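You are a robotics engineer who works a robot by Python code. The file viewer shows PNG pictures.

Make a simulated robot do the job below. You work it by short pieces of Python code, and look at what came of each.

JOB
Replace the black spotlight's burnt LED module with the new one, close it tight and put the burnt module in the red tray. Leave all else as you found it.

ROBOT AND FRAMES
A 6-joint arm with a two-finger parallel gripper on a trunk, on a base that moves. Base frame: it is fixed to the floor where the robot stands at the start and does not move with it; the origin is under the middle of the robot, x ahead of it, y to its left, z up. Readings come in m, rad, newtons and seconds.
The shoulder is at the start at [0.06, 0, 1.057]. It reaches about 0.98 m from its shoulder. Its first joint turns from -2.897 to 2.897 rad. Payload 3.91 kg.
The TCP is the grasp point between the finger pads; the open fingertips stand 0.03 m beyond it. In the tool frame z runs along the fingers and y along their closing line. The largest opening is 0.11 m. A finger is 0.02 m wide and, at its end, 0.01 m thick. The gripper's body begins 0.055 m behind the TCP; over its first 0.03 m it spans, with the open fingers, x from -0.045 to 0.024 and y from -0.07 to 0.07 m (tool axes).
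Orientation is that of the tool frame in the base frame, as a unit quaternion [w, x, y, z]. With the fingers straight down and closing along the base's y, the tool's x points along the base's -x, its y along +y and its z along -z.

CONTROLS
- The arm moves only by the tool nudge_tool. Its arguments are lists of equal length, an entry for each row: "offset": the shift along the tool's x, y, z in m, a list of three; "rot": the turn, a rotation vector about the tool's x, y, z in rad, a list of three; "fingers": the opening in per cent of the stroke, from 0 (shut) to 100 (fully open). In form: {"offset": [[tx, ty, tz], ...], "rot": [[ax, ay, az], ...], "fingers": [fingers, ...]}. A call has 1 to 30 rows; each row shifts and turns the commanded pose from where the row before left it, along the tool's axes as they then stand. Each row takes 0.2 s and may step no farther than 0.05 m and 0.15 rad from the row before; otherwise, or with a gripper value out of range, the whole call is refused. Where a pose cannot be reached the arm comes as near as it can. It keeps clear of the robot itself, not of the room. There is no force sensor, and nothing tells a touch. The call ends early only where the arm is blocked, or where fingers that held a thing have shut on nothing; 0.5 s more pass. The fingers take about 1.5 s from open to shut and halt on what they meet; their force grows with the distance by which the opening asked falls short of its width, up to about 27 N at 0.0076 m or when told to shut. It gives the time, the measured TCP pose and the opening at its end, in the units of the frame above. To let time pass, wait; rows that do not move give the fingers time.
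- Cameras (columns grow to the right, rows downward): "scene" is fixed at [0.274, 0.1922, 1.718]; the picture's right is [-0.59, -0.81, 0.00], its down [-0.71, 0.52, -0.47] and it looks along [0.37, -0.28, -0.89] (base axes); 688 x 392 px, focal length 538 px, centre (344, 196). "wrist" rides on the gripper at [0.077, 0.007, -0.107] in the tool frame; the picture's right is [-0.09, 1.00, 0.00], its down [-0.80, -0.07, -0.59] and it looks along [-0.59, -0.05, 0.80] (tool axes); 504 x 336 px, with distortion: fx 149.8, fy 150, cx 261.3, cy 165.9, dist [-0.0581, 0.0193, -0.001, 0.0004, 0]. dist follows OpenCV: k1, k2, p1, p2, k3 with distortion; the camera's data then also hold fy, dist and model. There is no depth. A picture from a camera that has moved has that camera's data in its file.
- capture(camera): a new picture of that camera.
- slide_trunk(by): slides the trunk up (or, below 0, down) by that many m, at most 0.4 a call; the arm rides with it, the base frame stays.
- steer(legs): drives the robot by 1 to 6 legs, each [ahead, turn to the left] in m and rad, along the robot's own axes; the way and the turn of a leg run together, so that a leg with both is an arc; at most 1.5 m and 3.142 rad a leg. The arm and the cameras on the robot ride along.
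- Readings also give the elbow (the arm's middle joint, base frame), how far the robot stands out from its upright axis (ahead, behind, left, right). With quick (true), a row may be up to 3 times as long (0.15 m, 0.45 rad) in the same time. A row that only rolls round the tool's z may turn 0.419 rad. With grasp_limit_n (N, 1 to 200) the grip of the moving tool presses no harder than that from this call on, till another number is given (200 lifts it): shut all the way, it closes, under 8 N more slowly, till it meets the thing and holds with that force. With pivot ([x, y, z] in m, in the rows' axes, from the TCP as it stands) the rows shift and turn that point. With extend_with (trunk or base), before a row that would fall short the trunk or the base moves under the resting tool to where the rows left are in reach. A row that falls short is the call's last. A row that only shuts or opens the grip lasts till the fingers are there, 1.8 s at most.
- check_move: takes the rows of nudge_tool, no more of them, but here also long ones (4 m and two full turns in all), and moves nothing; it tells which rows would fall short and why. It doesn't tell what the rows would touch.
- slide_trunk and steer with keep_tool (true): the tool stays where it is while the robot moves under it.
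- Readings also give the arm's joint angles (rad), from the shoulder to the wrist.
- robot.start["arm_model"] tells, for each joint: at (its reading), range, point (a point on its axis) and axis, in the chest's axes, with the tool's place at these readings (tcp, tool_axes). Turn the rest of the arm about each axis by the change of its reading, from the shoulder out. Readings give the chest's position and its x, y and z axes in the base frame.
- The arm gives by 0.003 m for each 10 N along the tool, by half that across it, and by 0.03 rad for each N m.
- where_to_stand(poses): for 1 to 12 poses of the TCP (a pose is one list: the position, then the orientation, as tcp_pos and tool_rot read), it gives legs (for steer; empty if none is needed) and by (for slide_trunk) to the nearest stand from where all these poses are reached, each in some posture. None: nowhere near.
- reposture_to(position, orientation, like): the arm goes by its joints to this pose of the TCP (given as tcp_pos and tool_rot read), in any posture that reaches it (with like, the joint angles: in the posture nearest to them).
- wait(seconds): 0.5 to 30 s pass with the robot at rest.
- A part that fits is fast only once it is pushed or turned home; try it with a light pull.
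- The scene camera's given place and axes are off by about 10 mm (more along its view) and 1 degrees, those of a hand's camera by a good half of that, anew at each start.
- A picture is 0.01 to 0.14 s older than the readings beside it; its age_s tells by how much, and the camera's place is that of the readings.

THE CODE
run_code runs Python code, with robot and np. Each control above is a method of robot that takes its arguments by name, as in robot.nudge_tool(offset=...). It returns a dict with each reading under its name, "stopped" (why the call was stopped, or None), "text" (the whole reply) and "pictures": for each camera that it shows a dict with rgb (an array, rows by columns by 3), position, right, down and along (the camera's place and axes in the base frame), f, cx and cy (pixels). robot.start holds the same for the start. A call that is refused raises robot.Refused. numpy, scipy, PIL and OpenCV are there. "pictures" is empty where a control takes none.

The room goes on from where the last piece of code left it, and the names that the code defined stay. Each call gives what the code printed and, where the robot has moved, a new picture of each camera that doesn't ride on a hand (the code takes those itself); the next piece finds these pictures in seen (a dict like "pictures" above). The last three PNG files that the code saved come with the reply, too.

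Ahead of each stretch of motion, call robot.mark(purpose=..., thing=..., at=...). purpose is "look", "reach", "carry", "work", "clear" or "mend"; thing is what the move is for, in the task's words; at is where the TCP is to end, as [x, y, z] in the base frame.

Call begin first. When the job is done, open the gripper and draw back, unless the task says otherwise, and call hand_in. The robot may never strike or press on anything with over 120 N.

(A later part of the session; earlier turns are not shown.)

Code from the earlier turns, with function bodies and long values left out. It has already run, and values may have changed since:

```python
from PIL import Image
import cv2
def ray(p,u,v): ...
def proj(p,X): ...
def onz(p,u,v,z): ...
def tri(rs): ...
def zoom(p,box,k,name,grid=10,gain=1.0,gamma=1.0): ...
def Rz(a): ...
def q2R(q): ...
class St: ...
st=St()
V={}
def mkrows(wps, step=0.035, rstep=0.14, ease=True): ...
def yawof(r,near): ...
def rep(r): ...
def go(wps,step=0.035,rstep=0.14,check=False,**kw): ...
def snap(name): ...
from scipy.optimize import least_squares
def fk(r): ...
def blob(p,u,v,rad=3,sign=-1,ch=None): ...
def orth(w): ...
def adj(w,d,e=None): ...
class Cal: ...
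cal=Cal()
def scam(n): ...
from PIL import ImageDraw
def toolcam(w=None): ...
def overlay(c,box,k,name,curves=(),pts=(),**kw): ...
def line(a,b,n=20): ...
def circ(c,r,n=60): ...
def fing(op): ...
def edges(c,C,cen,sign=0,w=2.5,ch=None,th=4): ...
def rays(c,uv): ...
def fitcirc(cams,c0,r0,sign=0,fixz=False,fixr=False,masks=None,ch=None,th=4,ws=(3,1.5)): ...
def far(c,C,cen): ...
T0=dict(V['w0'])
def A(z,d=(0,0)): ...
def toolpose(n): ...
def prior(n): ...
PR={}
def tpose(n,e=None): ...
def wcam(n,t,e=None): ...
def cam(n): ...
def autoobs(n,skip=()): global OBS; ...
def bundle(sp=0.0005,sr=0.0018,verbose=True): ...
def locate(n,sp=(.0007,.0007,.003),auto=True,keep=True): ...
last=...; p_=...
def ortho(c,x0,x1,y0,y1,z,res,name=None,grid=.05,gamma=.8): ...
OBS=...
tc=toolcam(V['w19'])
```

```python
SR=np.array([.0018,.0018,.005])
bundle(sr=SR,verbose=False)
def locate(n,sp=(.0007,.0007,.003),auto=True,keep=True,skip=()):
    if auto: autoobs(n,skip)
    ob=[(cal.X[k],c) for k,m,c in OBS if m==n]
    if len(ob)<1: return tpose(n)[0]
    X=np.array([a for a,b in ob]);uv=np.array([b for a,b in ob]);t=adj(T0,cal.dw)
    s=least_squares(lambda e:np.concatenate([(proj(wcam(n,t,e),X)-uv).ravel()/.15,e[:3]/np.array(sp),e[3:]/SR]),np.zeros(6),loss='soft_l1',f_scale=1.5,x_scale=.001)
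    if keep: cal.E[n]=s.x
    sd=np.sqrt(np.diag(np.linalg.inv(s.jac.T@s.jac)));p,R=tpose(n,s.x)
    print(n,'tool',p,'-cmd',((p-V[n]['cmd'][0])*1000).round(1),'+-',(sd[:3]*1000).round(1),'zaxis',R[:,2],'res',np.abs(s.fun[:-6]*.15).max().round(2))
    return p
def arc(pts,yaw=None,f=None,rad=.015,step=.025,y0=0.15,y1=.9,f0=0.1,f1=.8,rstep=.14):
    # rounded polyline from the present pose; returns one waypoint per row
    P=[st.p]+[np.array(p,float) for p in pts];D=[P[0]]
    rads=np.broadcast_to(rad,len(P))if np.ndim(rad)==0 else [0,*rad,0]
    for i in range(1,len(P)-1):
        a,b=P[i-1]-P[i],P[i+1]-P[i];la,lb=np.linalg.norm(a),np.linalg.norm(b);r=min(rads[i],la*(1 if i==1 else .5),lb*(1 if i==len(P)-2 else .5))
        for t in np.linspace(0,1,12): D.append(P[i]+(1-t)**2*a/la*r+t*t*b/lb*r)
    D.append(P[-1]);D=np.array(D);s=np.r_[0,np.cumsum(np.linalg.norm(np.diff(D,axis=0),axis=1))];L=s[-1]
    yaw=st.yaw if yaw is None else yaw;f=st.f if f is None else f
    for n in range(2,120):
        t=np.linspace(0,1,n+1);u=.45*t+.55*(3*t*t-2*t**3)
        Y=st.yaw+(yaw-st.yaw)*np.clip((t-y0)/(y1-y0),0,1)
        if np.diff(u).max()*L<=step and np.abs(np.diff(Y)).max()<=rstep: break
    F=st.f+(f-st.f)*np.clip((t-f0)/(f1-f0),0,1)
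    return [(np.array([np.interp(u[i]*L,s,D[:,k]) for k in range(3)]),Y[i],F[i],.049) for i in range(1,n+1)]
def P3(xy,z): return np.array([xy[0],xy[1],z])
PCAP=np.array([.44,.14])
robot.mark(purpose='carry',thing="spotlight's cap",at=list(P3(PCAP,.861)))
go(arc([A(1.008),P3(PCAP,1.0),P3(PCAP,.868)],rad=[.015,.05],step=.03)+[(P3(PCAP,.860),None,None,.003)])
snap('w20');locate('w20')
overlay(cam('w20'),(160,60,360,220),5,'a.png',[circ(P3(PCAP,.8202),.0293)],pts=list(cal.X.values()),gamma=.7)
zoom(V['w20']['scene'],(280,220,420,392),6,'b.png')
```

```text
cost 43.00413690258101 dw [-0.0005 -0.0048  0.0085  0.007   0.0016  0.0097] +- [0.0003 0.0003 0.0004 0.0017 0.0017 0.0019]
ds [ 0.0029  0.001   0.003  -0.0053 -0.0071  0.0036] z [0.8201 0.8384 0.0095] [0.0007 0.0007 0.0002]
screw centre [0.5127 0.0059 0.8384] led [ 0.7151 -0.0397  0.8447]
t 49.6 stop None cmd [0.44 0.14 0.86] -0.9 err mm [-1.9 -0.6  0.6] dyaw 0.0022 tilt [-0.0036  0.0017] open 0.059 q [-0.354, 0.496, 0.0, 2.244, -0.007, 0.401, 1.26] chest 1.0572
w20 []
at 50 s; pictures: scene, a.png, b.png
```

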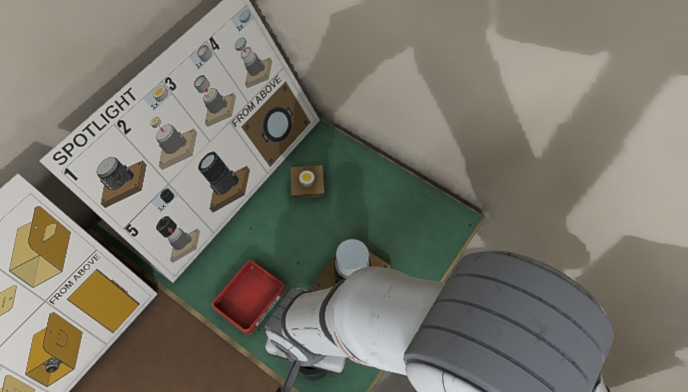

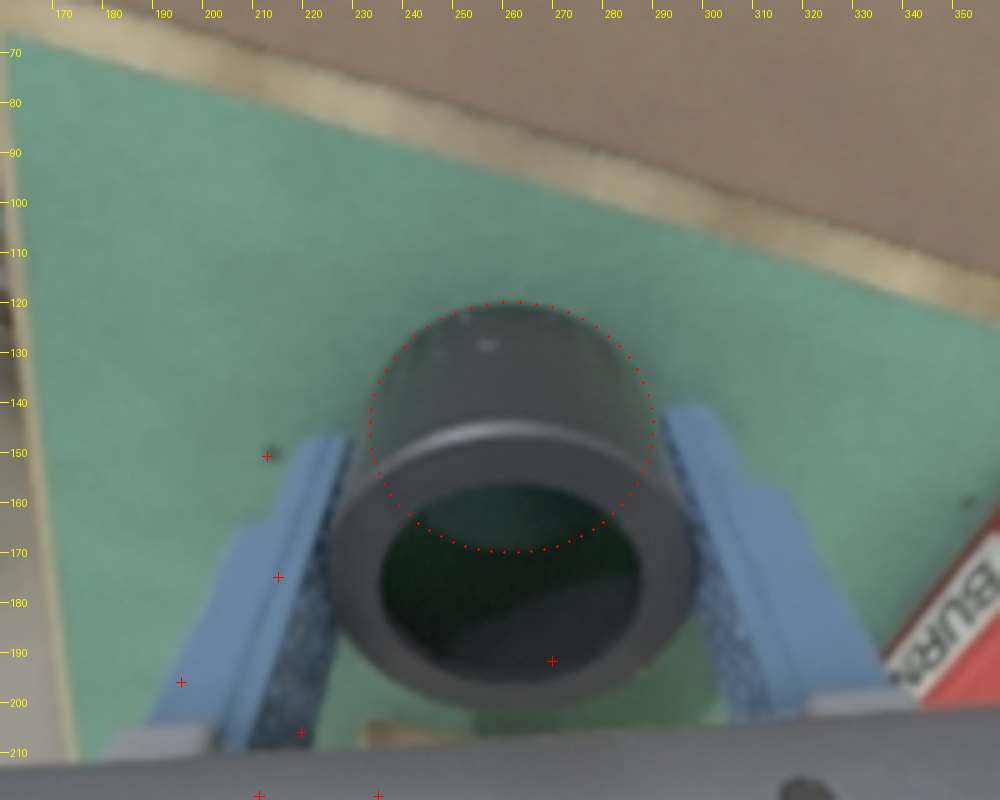

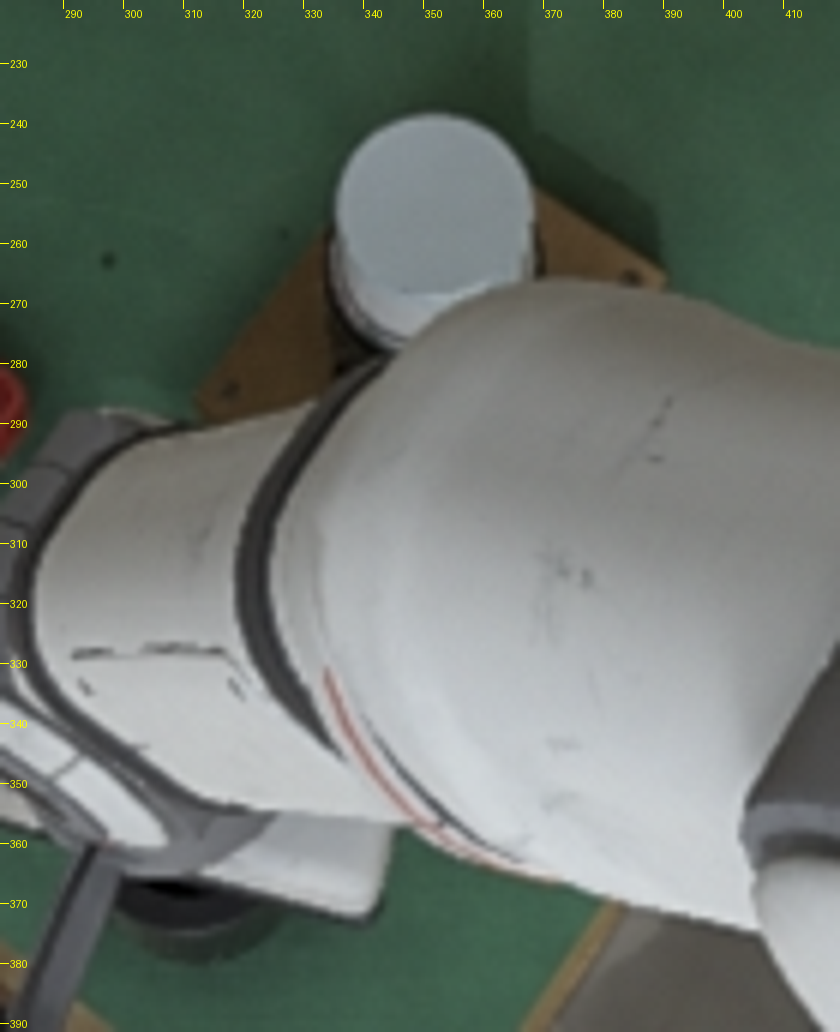

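```python
robot.mark(purpose='clear',thing="spotlight's cap",at=list(P3(PCAP,.92)))
go([(None,None,66)])
snap('w21')
print(fitcirc([toolcam(V['w20'])],[0,0,-.007],.0295,1,masks=far,th=2,fixr=True),fitcirc([toolcam(V['w21'])],[0,0,-.007],.0295,1,masks=far,th=2,fixr=True))
robot.mark(purpose='reach',thing="lens",at=list(A(.962)))
go(arc([P3(PCAP,.98),[.475,.075,.985]],rad=.06,step=.035))
snap('w22');locate('w22')
zoom(V['w22'],(200,110,320,215),9,'a.png')
go(arc([A(.982)],step=.03))
snap('w23');locate('w23')
zoom(V['w23'],(200,80,320,185),9,'b.png')
```

```text
t 50.4 stop None cmd [0.44 0.14 0.86] -0.9 err mm [-0.2 -0.4 -0.2] dyaw 0.0022 tilt [-0.0018  0.0009] open 0.0728 q [-0.354, 0.497, 0.0, 2.244, -0.007, 0.4, 1.258] chest 1.0571
(array([-0.    ,  0.0004, -0.0072,  0.0295]), 0.24, 23) (array([-0.0003,  0.0004, -0.0081,  0.0295]), 0.16, 24)
t 52.3 stop None cmd [0.475 0.075 0.985] -0.9 err mm [-1.3 -0.3 -0.1] dyaw 0.0022 tilt [-0.0027 -0.0009] open 0.0728 q [-0.18, 0.26, 0.0, 2.129, -0.002, 0.75, 1.079] chest 1.0571
w22 ['A', 'B', 'C', 'D', 'E', 'G', 'K', 's1']
w22 tool [0.4736 0.0748 0.9847] -cmd [-1.4 -0.2 -0.3] +- [0.3 0.3 0.4] zaxis [ 0.0027 -0.     -1.    ] res 0.19
t 53.6 stop None cmd [0.5126 0.0058 0.982 ] -0.9 err mm [-0.5  0.6 -0.9] dyaw 0.0022 tilt [-0.0027 -0.0009] open 0.0728 q [-0.014, 0.328, 0.0, 2.033, 0.0, 0.778, 0.913] chest 1.0571
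w23 ['A', 'B', 'C', 'D', 'F', 'G', 'K', 's1', 's2']
w23 tool [0.5121 0.0057 0.9821] -cmd [-0.5 -0.1  0.1] +- [0.2 0.3 0.3] zaxis [ 0.0024 -0.0002 -1.    ] res 0.13
at 54 s; pictures: scene, a.png, b.png
```

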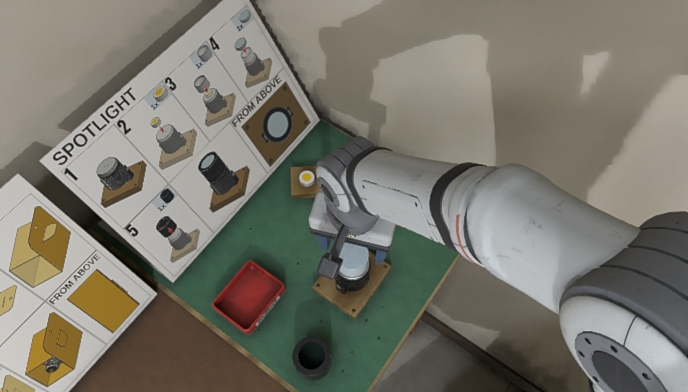

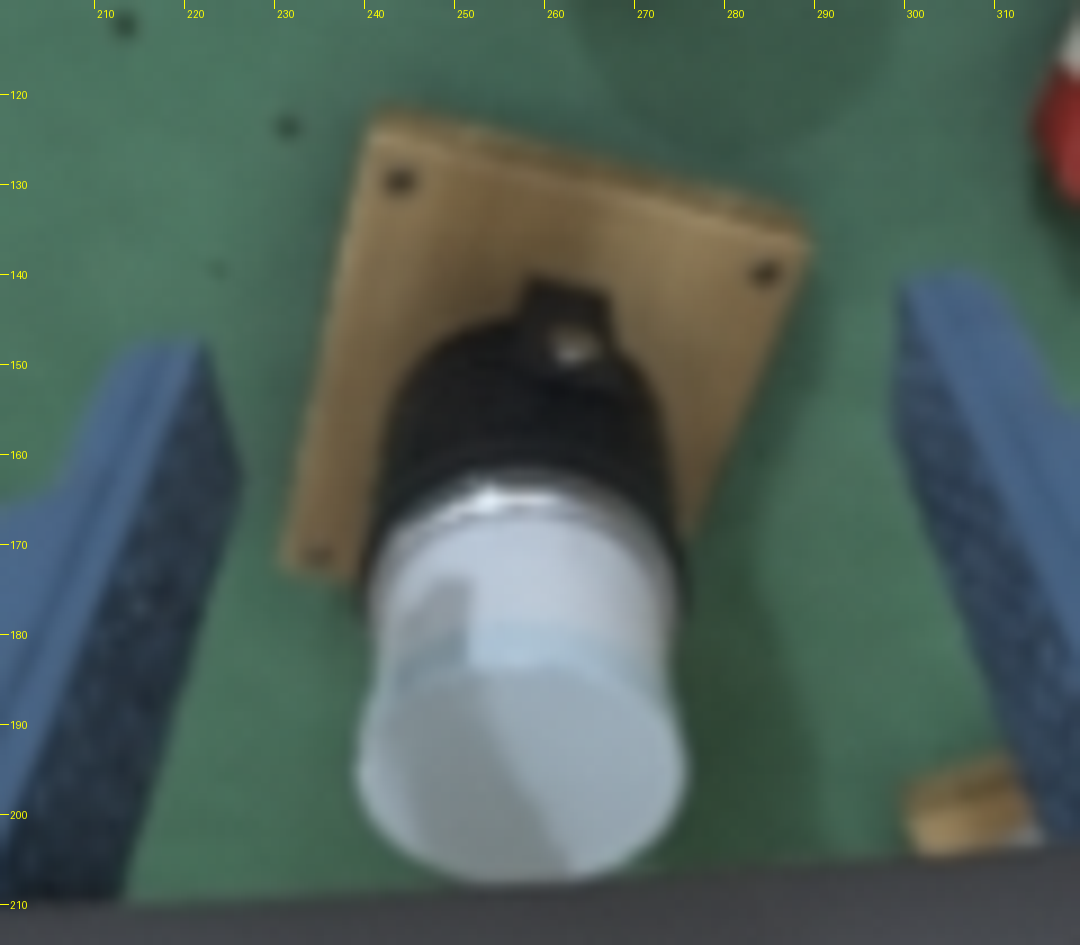

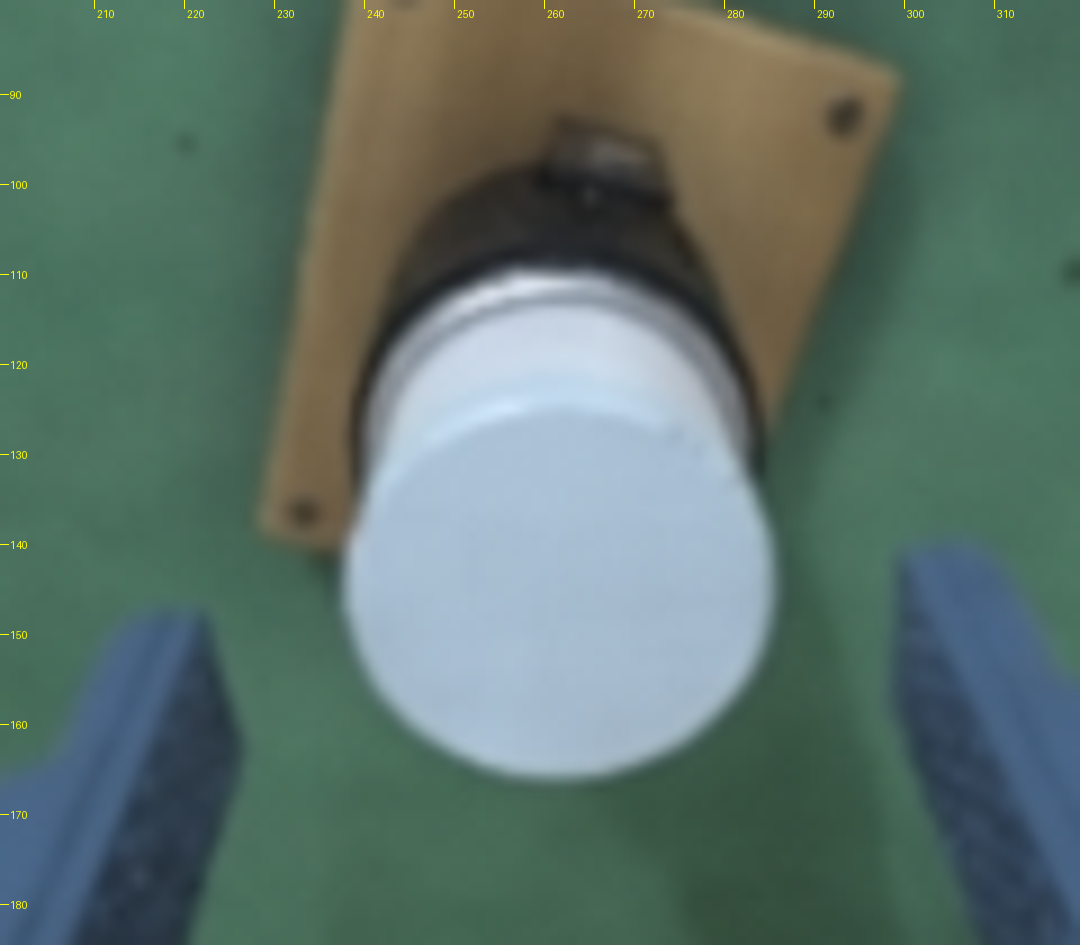

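```python
def farm(c,C,cen):
    return far(c,C,cen)&((proj(c,C)[:,1]<204)|(c['f']>300))
o=fitcirc([cam('w22'),cam('w23'),scam('w20')],A(.939),.025,-1,masks=farm);print(o);xl=o[0]
print(fitcirc([cam('w22'),cam('w23')],A(.939),.025,-1,masks=farm))
def unwrap(c,cen,r,z0,z1,name=None,res=.0001,span=1.2,gain=1):
    d=c['position'][:2]-cen[:2];a0=np.arctan2(d[1],d[0])
    T,Z=np.meshgrid(np.linspace(a0-span,a0+span,400),np.arange(z1,z0,-res))
    uv=proj(c,np.stack([cen[0]+r*np.cos(T.ravel()),cen[1]+r*np.sin(T.ravel()),Z.ravel()],1)).astype(np.float32)
    a=cv2.remap(c['rgb'].astype(np.float32),uv[:,0].reshape(T.shape),uv[:,1].reshape(T.shape),cv2.INTER_CUBIC)
    m=a.mean(2,keepdims=True);im=Image.fromarray(np.clip(m+(a-m)*gain,0,255).astype(np.uint8));dr=ImageDraw.Draw(im)
    for z in np.arange(np.ceil(z0/.005),z1/.005)*.005: dr.line([0,(z1-z)/res,15,(z1-z)/res],fill=(255,0,0));dr.line([195,(z1-z)/res,205,(z1-z)/res],fill=(255,0,0));dr.text((17,(z1-z)/res-5),'%.3f'%z,fill=(255,0,0))
    return im,a
def side(ims,name):
    W=sum(i.size[0] for i in ims);o=Image.new('RGB',(W,max(i.size[1] for i in ims)));x=0
    for i in ims:o.paste(i,(x,0));x+=i.size[0]
    o.save(name)
side([unwrap(c,xl,xl[3],.88,.95,gain=2.5)[0] for c in(cam('w22'),cam('w23'),scam('w23'))],'a.png')
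cs=[circ(xl[:3],xl[3]),circ(P3(xl,xl[2]-.009),xl[3]),circ(A(.903),.0245)]
overlay(cam('w22'),(225,150,290,215),15,'b.png',cs)
overlay(cam('w23'),(228,103,293,170),15,'c.png',cs)
print('cap',fitcirc([cam('w22'),scam('w23')],P3(PCAP,.868),.0295,1,masks=far,th=2))
```

```text
(array([0.513 , 0.0058, 0.9392, 0.0251]), 0.01, 68)
(array([0.5129, 0.006 , 0.9397, 0.025 ]), 0.03, 41)
cap (array([0.4387, 0.1385, 0.8668, 0.0301]), 0.13, 42)
at 54 s; pictures: a.png, b.png, c.png
```

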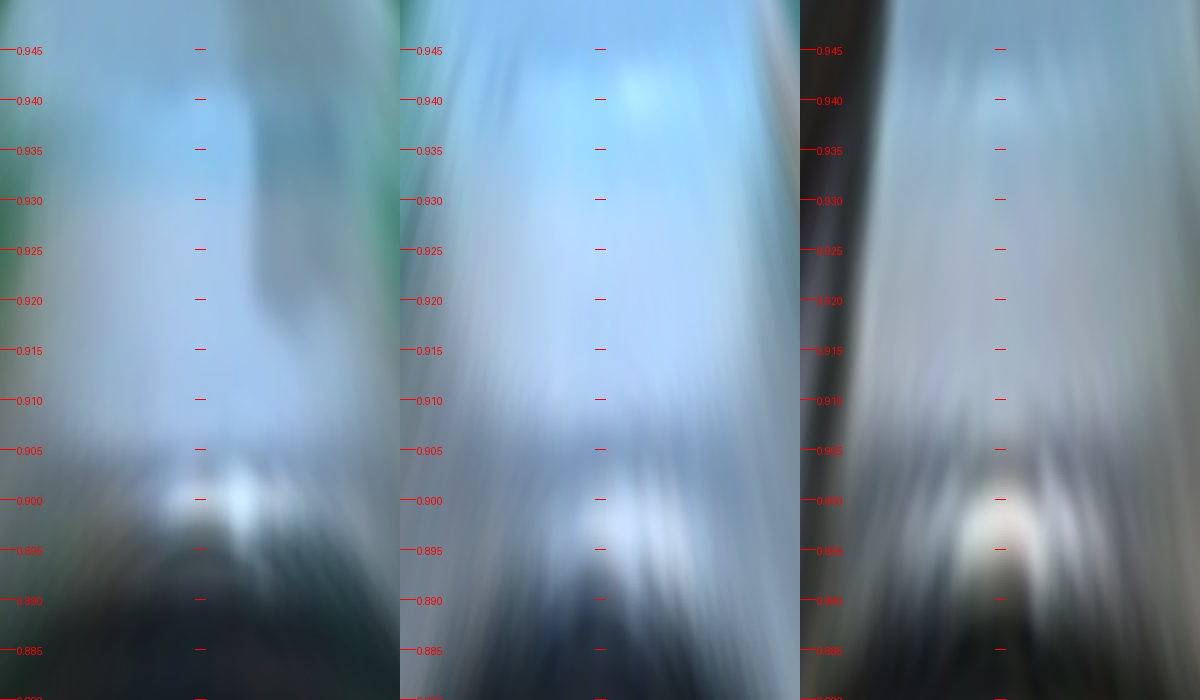

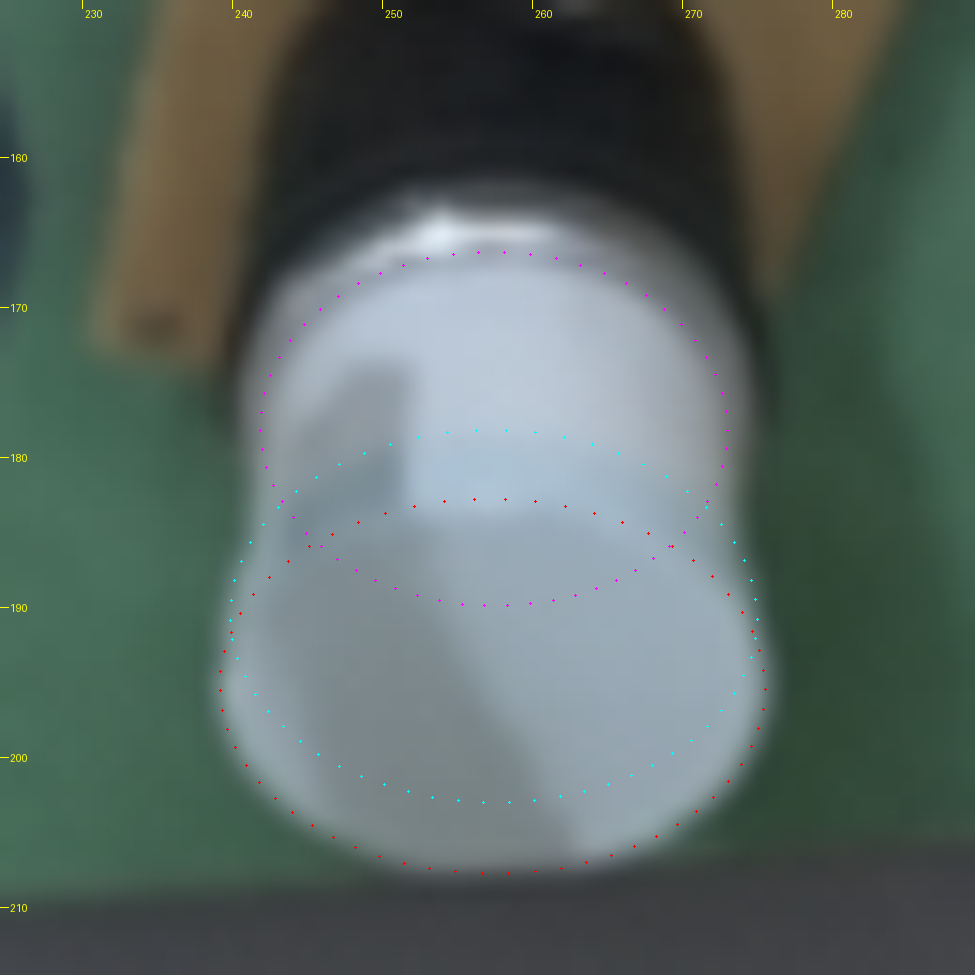

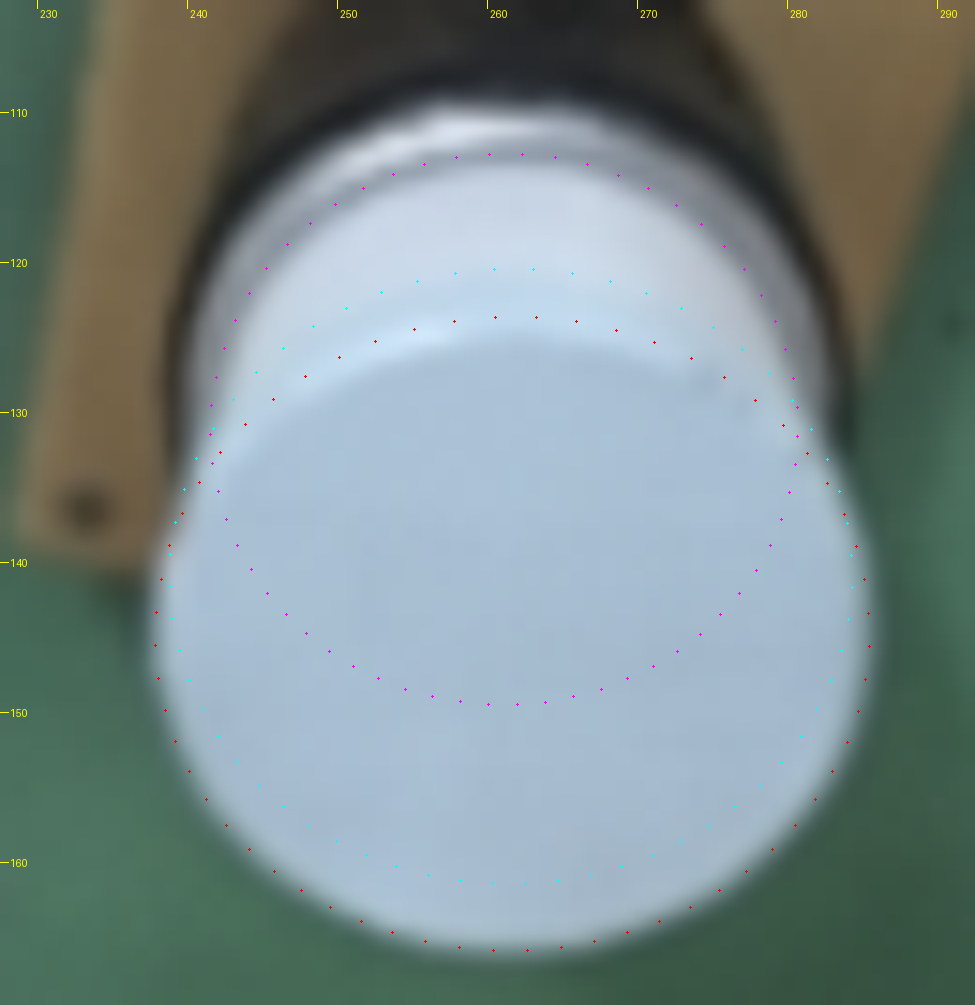

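```python
AX=np.array([.5129,.0059])
go([(A(.9615),None,56)],step=.011)
snap('w24');locate('w24')
go([(None,None,0)],grasp_limit_n=16)
snap('w25');locate('w25')
PL=np.array([.505,-.125])
robot.mark(purpose='carry',thing="lens",at=list(P3(PL,.852)))
go([(A(.9675),None,0,.003),(A(.982),None,0,.008)])
snap('w26');locate('w26')
def mid(c,C,cen): return far(c,C,cen)&(np.abs(proj(c,C)[:,0]-proj(c,cen)[0,0])<.85*np.ptp(proj(c,C)[:,0])/2)
for n in('w24','w25','w26'): print(n,fitcirc([toolcam(V[n])],[0,0,.022],.025,-1,masks=far,fixr=True,fixz=True))
zoom(V['w25'],(200,90,320,195),9,'a.png')
zoom(V['w26'],(200,90,320,195),9,'b.png')
zoom(V['w26']['scene'],(310,215,400,305),10,'c.png')
```

```text
t 54.4 stop None cmd [0.5129 0.0059 0.9615] -0.9 err mm [-0.3 -0.3  0.5] dyaw 0.0022 tilt [-0.0018  0.0009] open 0.0621 q [-0.014, 0.363, 0.0, 2.049, -0.002, 0.728, 0.915] chest 1.0571
w24 ['A', 'B', 'C', 'D', 'F', 'G', 'J', 'K', 's1', 's2']
w24 tool [0.5126 0.0063 0.9626] -cmd [-0.3  0.4  1.1] +- [0.2 0.2 0.2] zaxis [ 0.002  -0.0009 -1.    ] res 0.17
t 55.6 stop None cmd [0.5129 0.0059 0.9615] -0.9 err mm [ 0.  -0.2  1. ] dyaw 0.0022 tilt [-0.0018  0.0009] open 0.0489 q [-0.014, 0.363, 0.0, 2.047, -0.003, 0.731, 0.916] chest 1.0571
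w25 ['A', 'B', 'C', 'D', 'F', 'G', 'H', 'K', 's1', 's2']
w25 tool [0.5129 0.0063 0.9628] -cmd [-0.   0.4  1.3] +- [0.2 0.2 0.2] zaxis [ 0.0015 -0.0012 -1.    ] res 0.13
t 56.7 stop None cmd [0.5129 0.0059 0.982 ] -0.9 err mm [-1.6 -0.3  2. ] dyaw 0.0022 tilt [-0.0036  0.0017] open 0.0489 q [-0.014, 0.326, 0.0, 2.035, -0.002, 0.778, 0.915] chest 1.0571
w26 ['A', 'B', 'C', 'D', 'F', 'G', 'K', 's1', 's2']
w26 tool [0.5118 0.0063 0.9811] -cmd [-1.1  0.4 -0.9] +- [0.2 0.3 0.3] zaxis [ 0.0023 -0.0004 -1.    ] res 0.14
w24 (array([ 0.0006, -0.    ,  0.022 ,  0.025 ]), 0.09, 28)
w25 (array([0.0009, 0.0004, 0.022 , 0.025 ]), 0.13, 28)
w26 (array([0.0009, 0.0004, 0.022 , 0.025 ]), 0.12, 28)
at 57 s; pictures: scene, a.png, b.png, c.png
```

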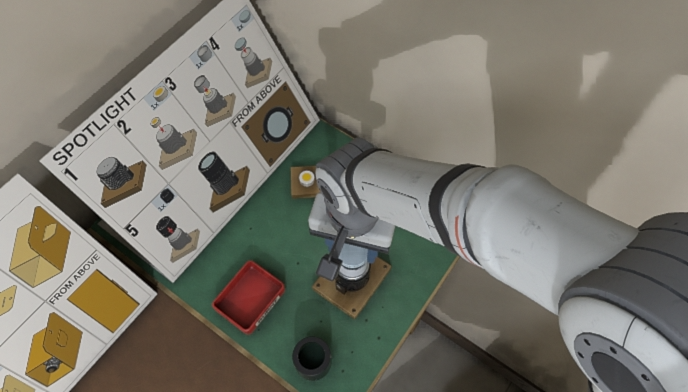

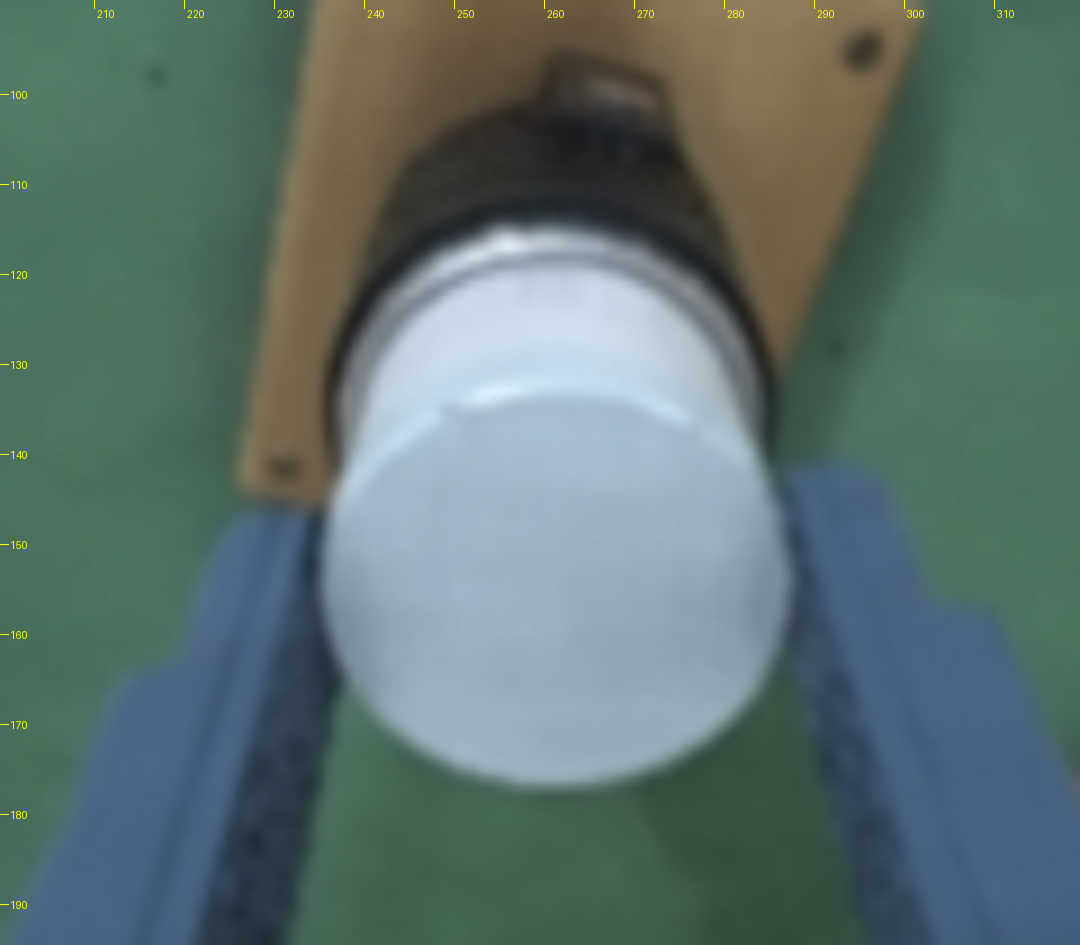

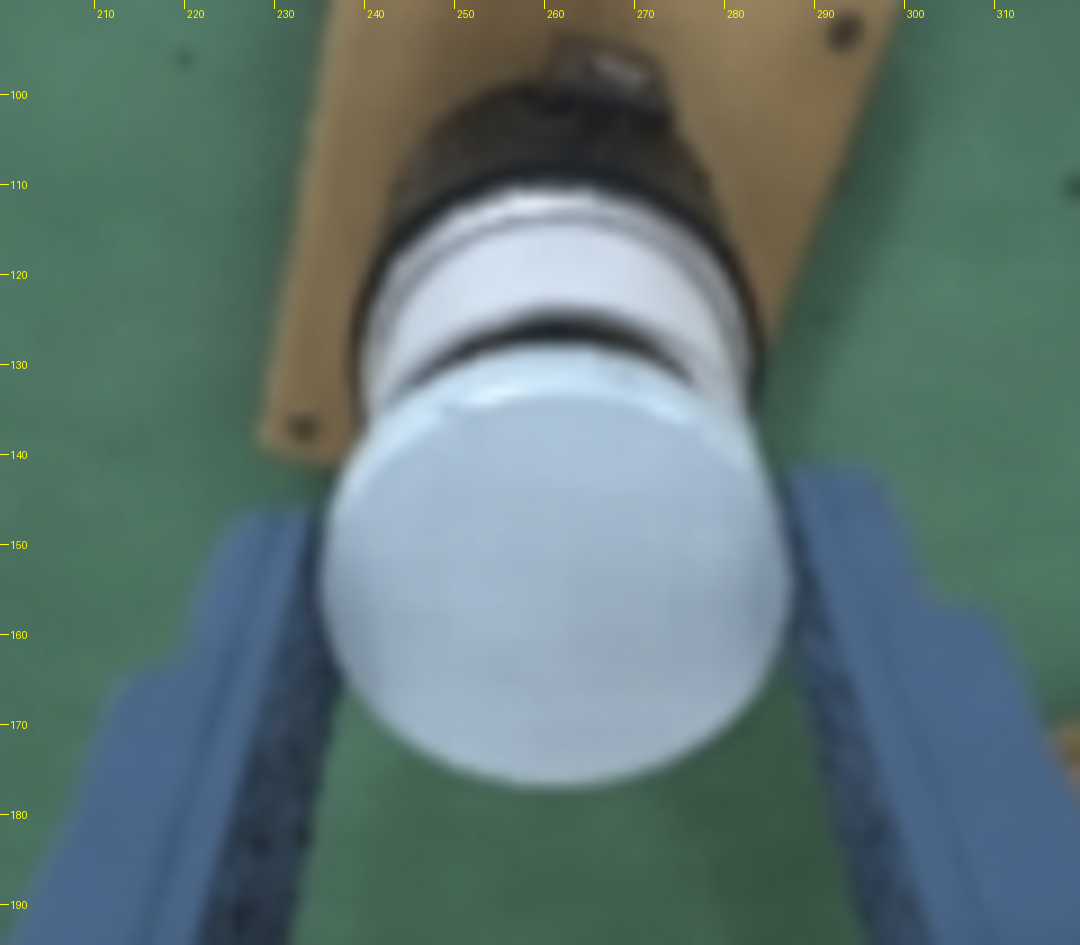

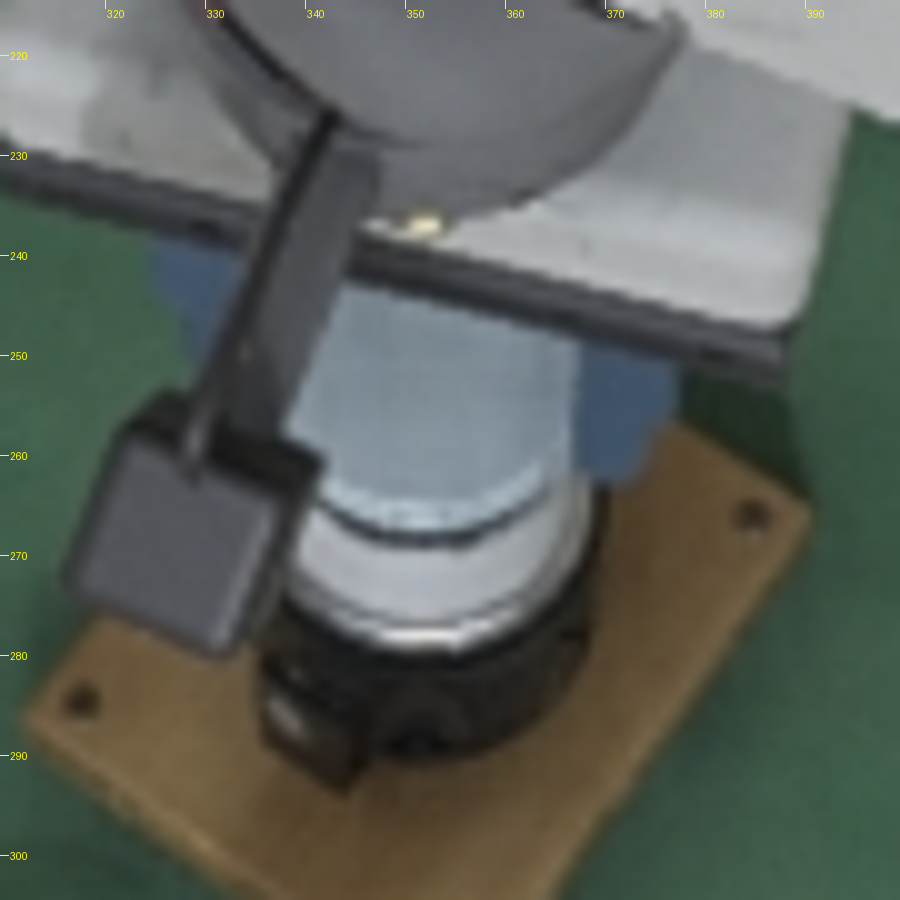

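```python
go(arc([P3(PL,.982),P3(PL,.859)],rad=.05,step=.03))
snap('w27');locate('w27')
go([(P3(PL,.8525),None,0,.003)])
snap('w28');locate('w28')
for n in('w27','w28'): print(n,fitcirc([toolcam(V[n])],[0,0,.022],.025,-1,masks=far,fixr=True,fixz=True))
zoom(V['w27'],(0,0,504,230),3,'a.png',grid=20)
zoom(V['w28'],(0,0,504,230),3,'b.png',grid=20)
zoom(V['w28']['scene'],(310,205,440,305),8,'c.png')
```

```text
t 59.1 stop None cmd [ 0.505 -0.125  0.859] -0.9 err mm [-0.7  0.3 -0.8] dyaw 0.0022 tilt [-0.0018  0.0009] open 0.0489 q [0.274, 0.581, 0.0, 2.061, -0.002, 0.497, 0.627] chest 1.0571
w27 ['H']
w27 tool [ 0.5053 -0.1251  0.859 ] -cmd [ 0.3 -0.1  0. ] +- [0.5 0.7 0.7] zaxis [ 0.0018 -0.0012 -1.    ] res 0.02
t 59.9 stop None cmd [ 0.505  -0.125   0.8525] -0.9 err mm [0.4 0.2 4.8] dyaw 0.0022 tilt [-0.0018  0.0009] open 0.0489 q [0.274, 0.586, 0.0, 2.059, -0.002, 0.494, 0.627] chest 1.0569
w28 ['H']
w28 tool [ 0.5052 -0.1253  0.857 ] -cmd [ 0.2 -0.3  4.5] +- [0.4 0.7 0.7] zaxis [ 0.0024 -0.0011 -1.    ] res 0.01
w27 (array([0.0007, 0.0003, 0.022 , 0.025 ]), 0.06, 28)
w28 (array([0.0007, 0.0003, 0.022 , 0.025 ]), 0.02, 28)
at 60 s; pictures: scene, a.png, b.png, c.png
```

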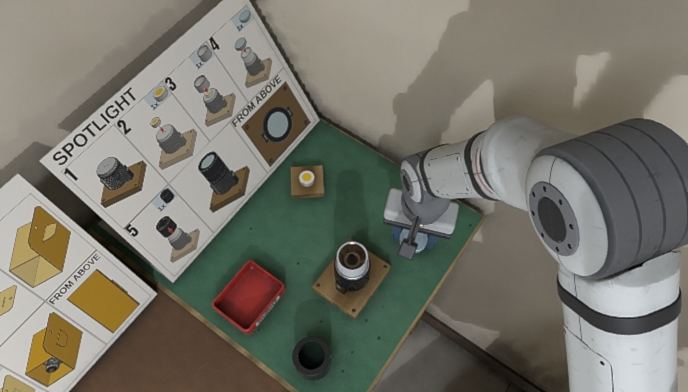

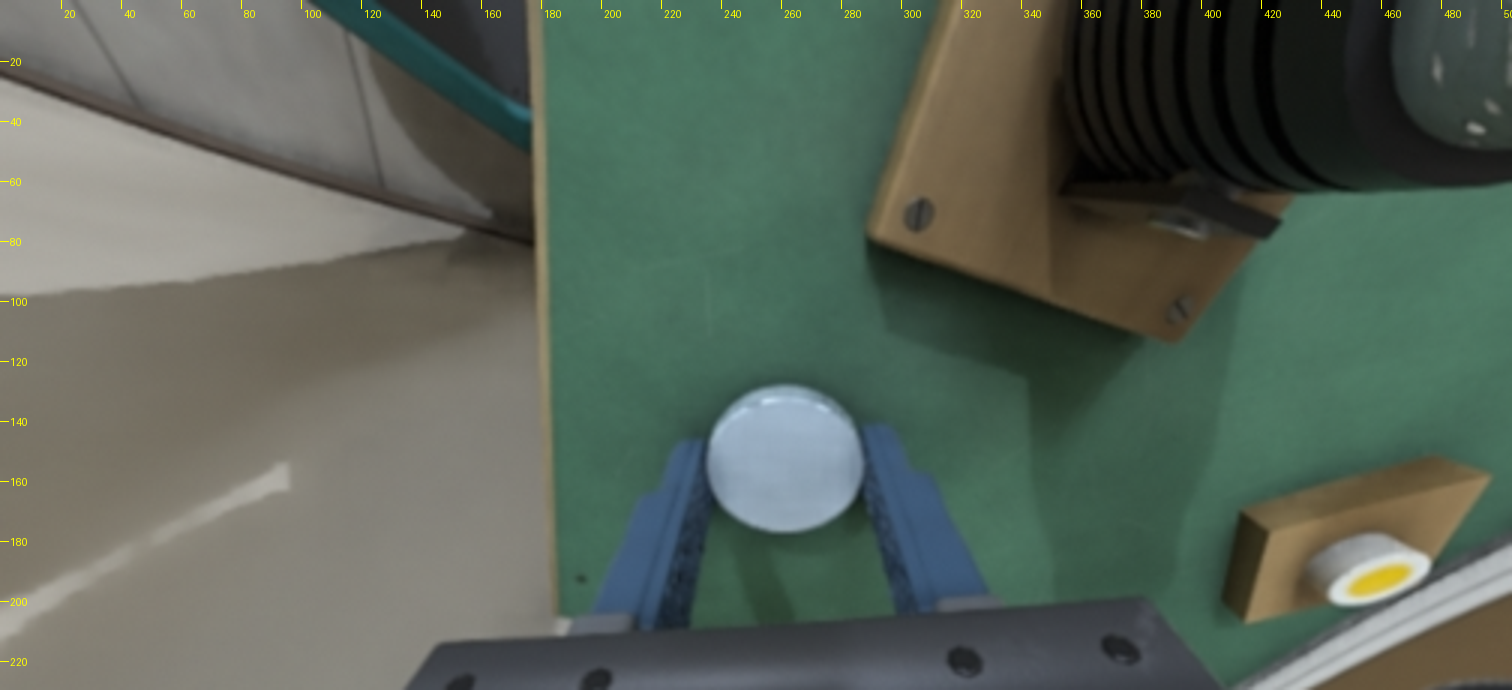

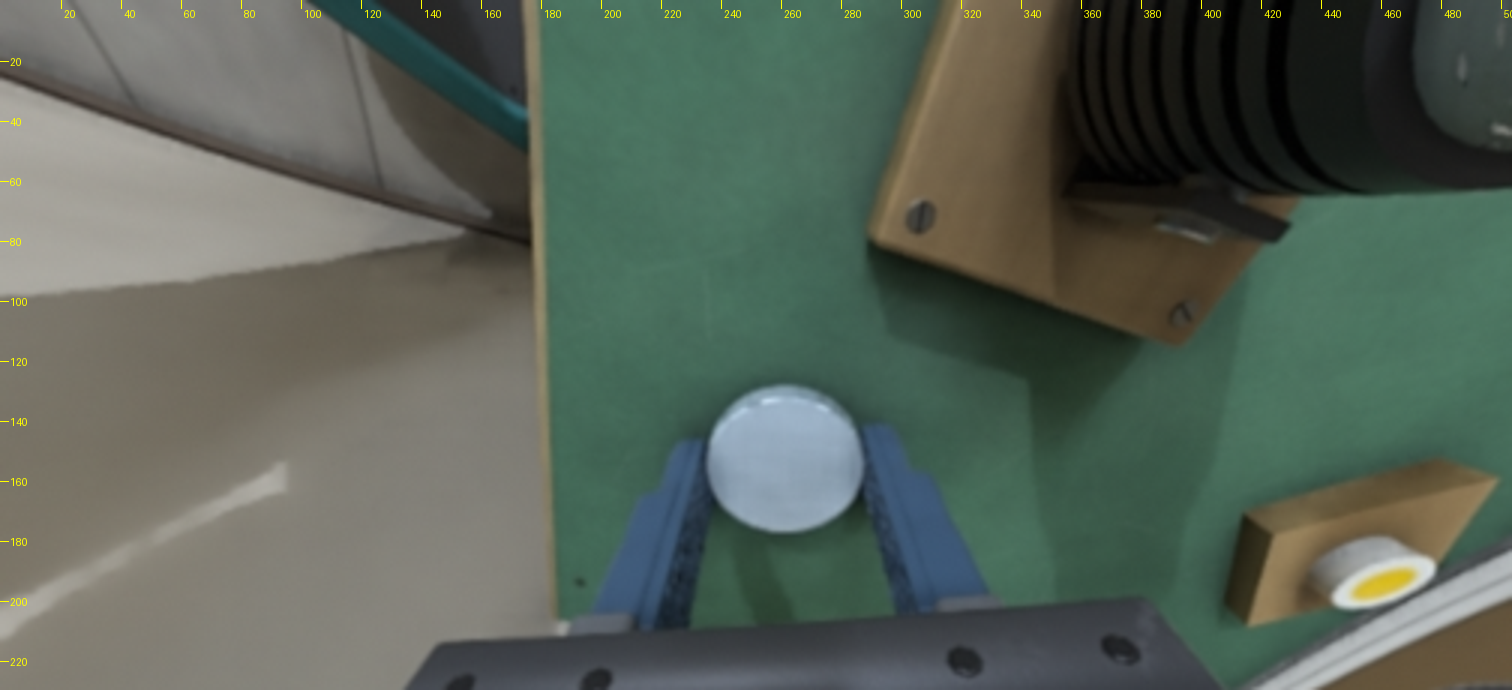

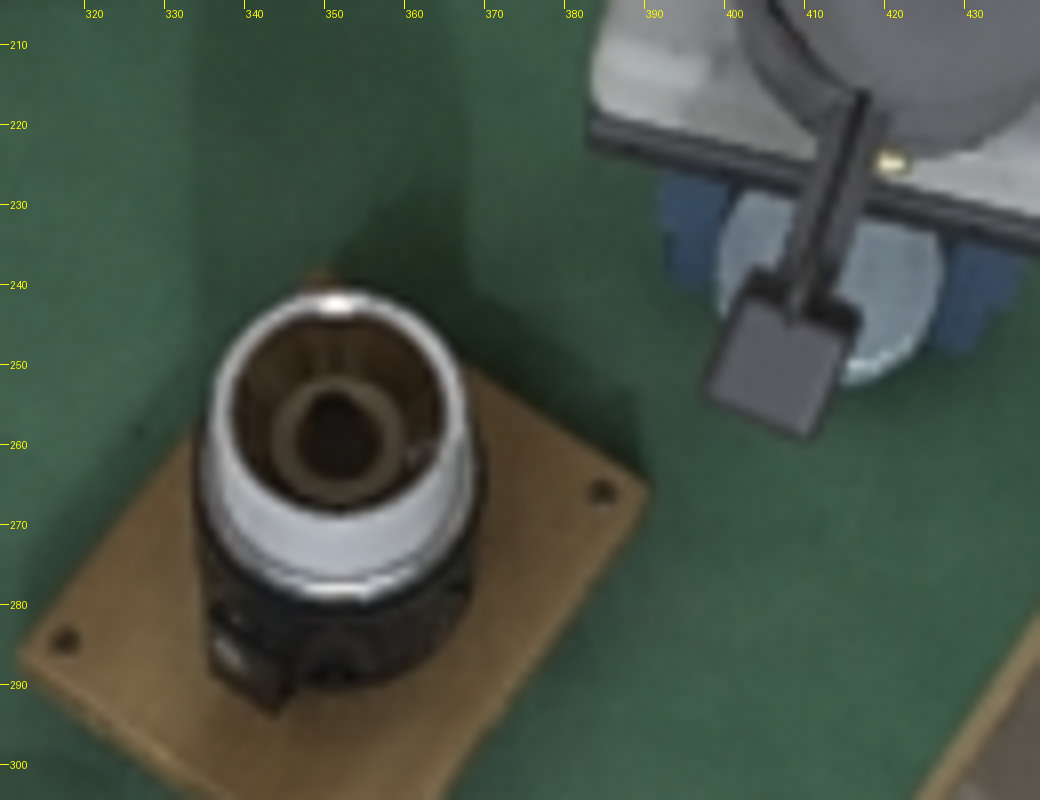

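```python
robot.mark(purpose='clear',thing="lens",at=list(P3(PL,.9)))
go([(P3(PL,.857),None,57)])
snap('w29')
print(fitcirc([toolcam(V['w29'])],[0,0,.022],.025,-1,masks=far,fixr=True,fixz=True))
robot.mark(purpose='reach',thing="reflector",at=list(A(.939)))
go(arc([P3(PL,.978),A(.978),A(.968)],rad=[.055,.01],step=.035))
snap('w30');locate('w30')
o=fitcirc([cam('w30'),scam('w29')],A(.93),.0235,-1,masks=farm);print(o)
o2=fitcirc([cam('w30'),scam('w29')],A(.93),.0205,1);print(o2)
overlay(cam('w30'),(210,90,310,185),10,'a.png',[circ(o[0][:3],o[0][3])])
```

```text
t 60.6 stop None cmd [ 0.505 -0.125  0.857] -0.9 err mm [0.5 0.2 0. ] dyaw 0.0022 tilt [-0.0018  0.0009] open 0.063 q [0.274, 0.585, 0.0, 2.061, -0.002, 0.492, 0.627] chest 1.0566
(array([0.0004, 0.0001, 0.022 , 0.025 ]), 0.06, 28)
t 62.9 stop None cmd [0.5129 0.0059 0.968 ] -0.9 err mm [-0.7 -2.  -0.2] dyaw 0.0022 tilt [-0.0018  0.0009] open 0.063 q [-0.012, 0.351, 0.0, 2.047, -0.005, 0.742, 0.915] chest 1.0567
w30 ['A', 'B', 'C', 'D', 'F', 'G', 'K', 's1', 's2']
w30 tool [0.5123 0.0049 0.9679] -cmd [-0.6 -1.  -0.1] +- [0.2 0.3 0.3] zaxis [ 0.0013 -0.0029 -1.    ] res 0.15
(array([0.513 , 0.0058, 0.9309, 0.0243]), 0.11, 55)
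(array([0.5128, 0.0061, 0.9306, 0.0212]), 0.1, 98)
at 63 s; pictures: scene, a.png
```

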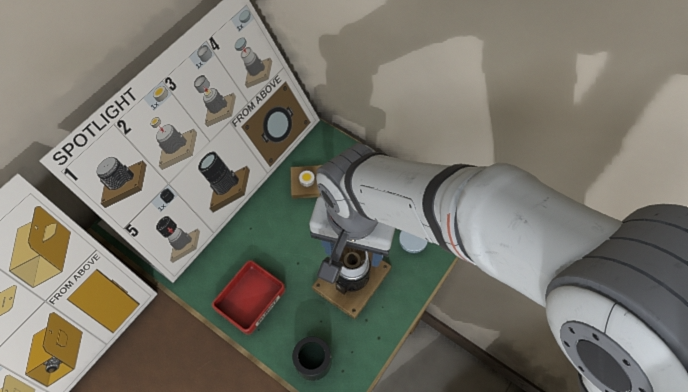

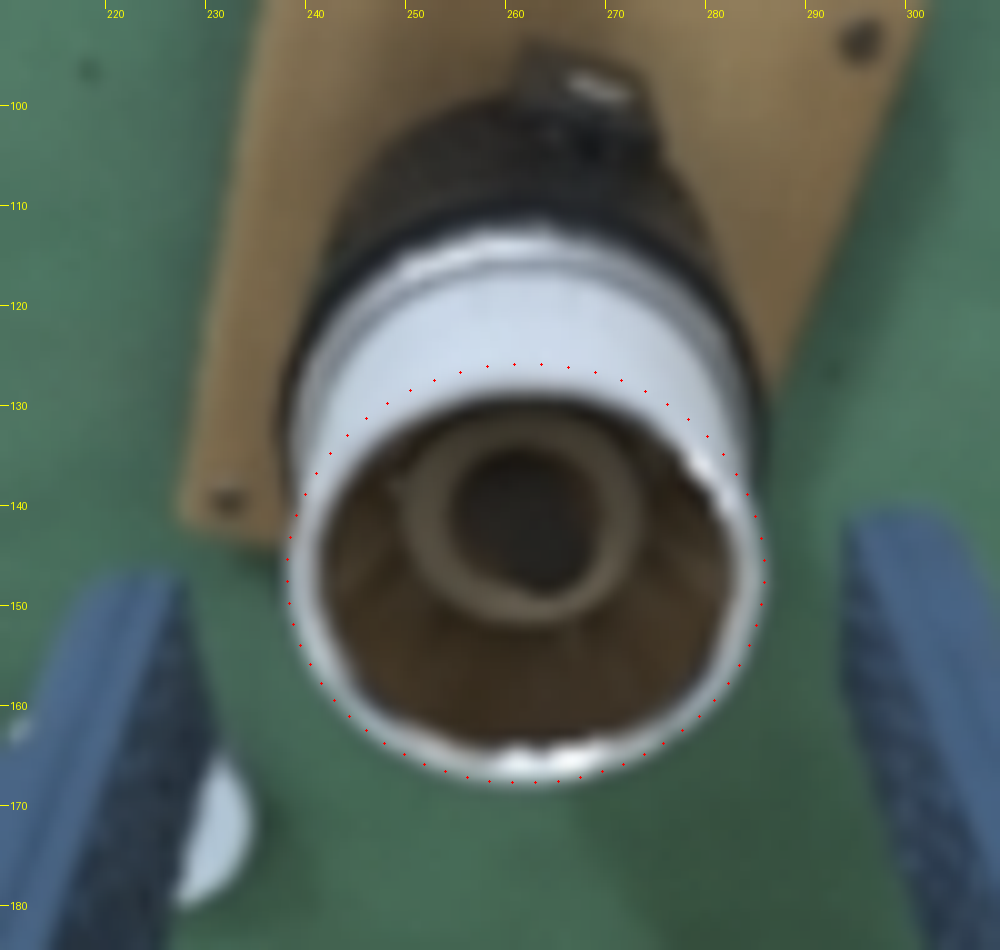

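```python
go([(A(.939,(.0002,.0005)),None,55)],step=.012)
snap('w31');locate('w31')
go([(None,None,0)],grasp_limit_n=16)
snap('w32');locate('w32')
PRF=np.array([.612,-.092])
robot.mark(purpose='carry',thing="reflector",at=list(P3(PRF,.856)))
go([(A(.948,(.0003,.0003)),None,0,.0045),(A(.966,(.0003,.0003)),None,0,.009)])
snap('w33');locate('w33')
for n in('w31','w32','w33'): print(n,fitcirc([toolcam(V[n])],[0,0,.009],.0212,1,fixr=True,fixz=True),fitcirc([toolcam(V[n])],[0,0,.009],.0243,-1,masks=far,fixr=True,fixz=True))
zoom(V['w32'],(200,90,320,195),9,'a.png')
zoom(V['w33'],(200,90,320,195),9,'b.png')
```

```text
t 64.1 stop None cmd [0.5131 0.0064 0.939 ] -0.9 err mm [-1.4 -1.1  0.2] dyaw 0.0022 tilt [-0.0018  0.0009] open 0.0596 q [-0.014, 0.403, 0.0, 2.065, -0.003, 0.67, 0.916] chest 1.0567
w31 ['A', 'B', 'C', 'D', 'F', 'G', 'K', 's1', 's2']
w31 tool [0.5127 0.0061 0.9399] -cmd [-0.4 -0.3  0.9] +- [0.2 0.2 0.2] zaxis [ 0.0027 -0.0013 -1.    ] res 0.38
t 65.3 stop None cmd [0.5131 0.0064 0.939 ] -0.9 err mm [-1.2 -1.1  0.1] dyaw 0.0022 tilt [-0.0018  0.0009] open 0.0473 q [-0.014, 0.405, 0.0, 2.065, -0.003, 0.672, 0.916] chest 1.0567
w32 ['A', 'B', 'C', 'D', 'F', 'G', 'J', 'K', 's1', 's2']
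w32 tool [0.5128 0.0061 0.9392] -cmd [-0.3 -0.3  0.2] +- [0.2 0.2 0.2] zaxis [ 0.0016 -0.0011 -1.    ] res 0.27
t 66.8 stop None cmd [0.5132 0.0062 0.966 ] -0.9 err mm [-0.8  0.5 -1. ] dyaw 0.0022 tilt [-0.0018  0.0009] open 0.0473 q [-0.016, 0.356, 0.0, 2.046, -0.003, 0.738, 0.916] chest 1.0567
w33 ['A', 'B', 'C', 'D', 'F', 'G', 'K', 's1', 's2']
w33 tool [0.5128 0.0068 0.9658] -cmd [-0.4  0.6 -0.2] +- [0.2 0.3 0.3] zaxis [ 0.002  -0.0015 -1.    ] res 0.15
w31 (array([0.0003, 0.0002, 0.009 , 0.0212]), 0.13, 50) (array([-0.0003, -0.    ,  0.009 ,  0.0243]), 0.23, 28)
w32 (array([-0.0001,  0.0002,  0.009 ,  0.0212]), 0.13, 46) (array([-0.0009,  0.0001,  0.009 ,  0.0243]), 0.37, 28)
w33 (array([-0.0001,  0.0002,  0.009 ,  0.0212]), 0.16, 45) (array([-0.0009,  0.0001,  0.009 ,  0.0243]), 0.34, 28)
at 67 s; pictures: scene, a.png, b.png
```

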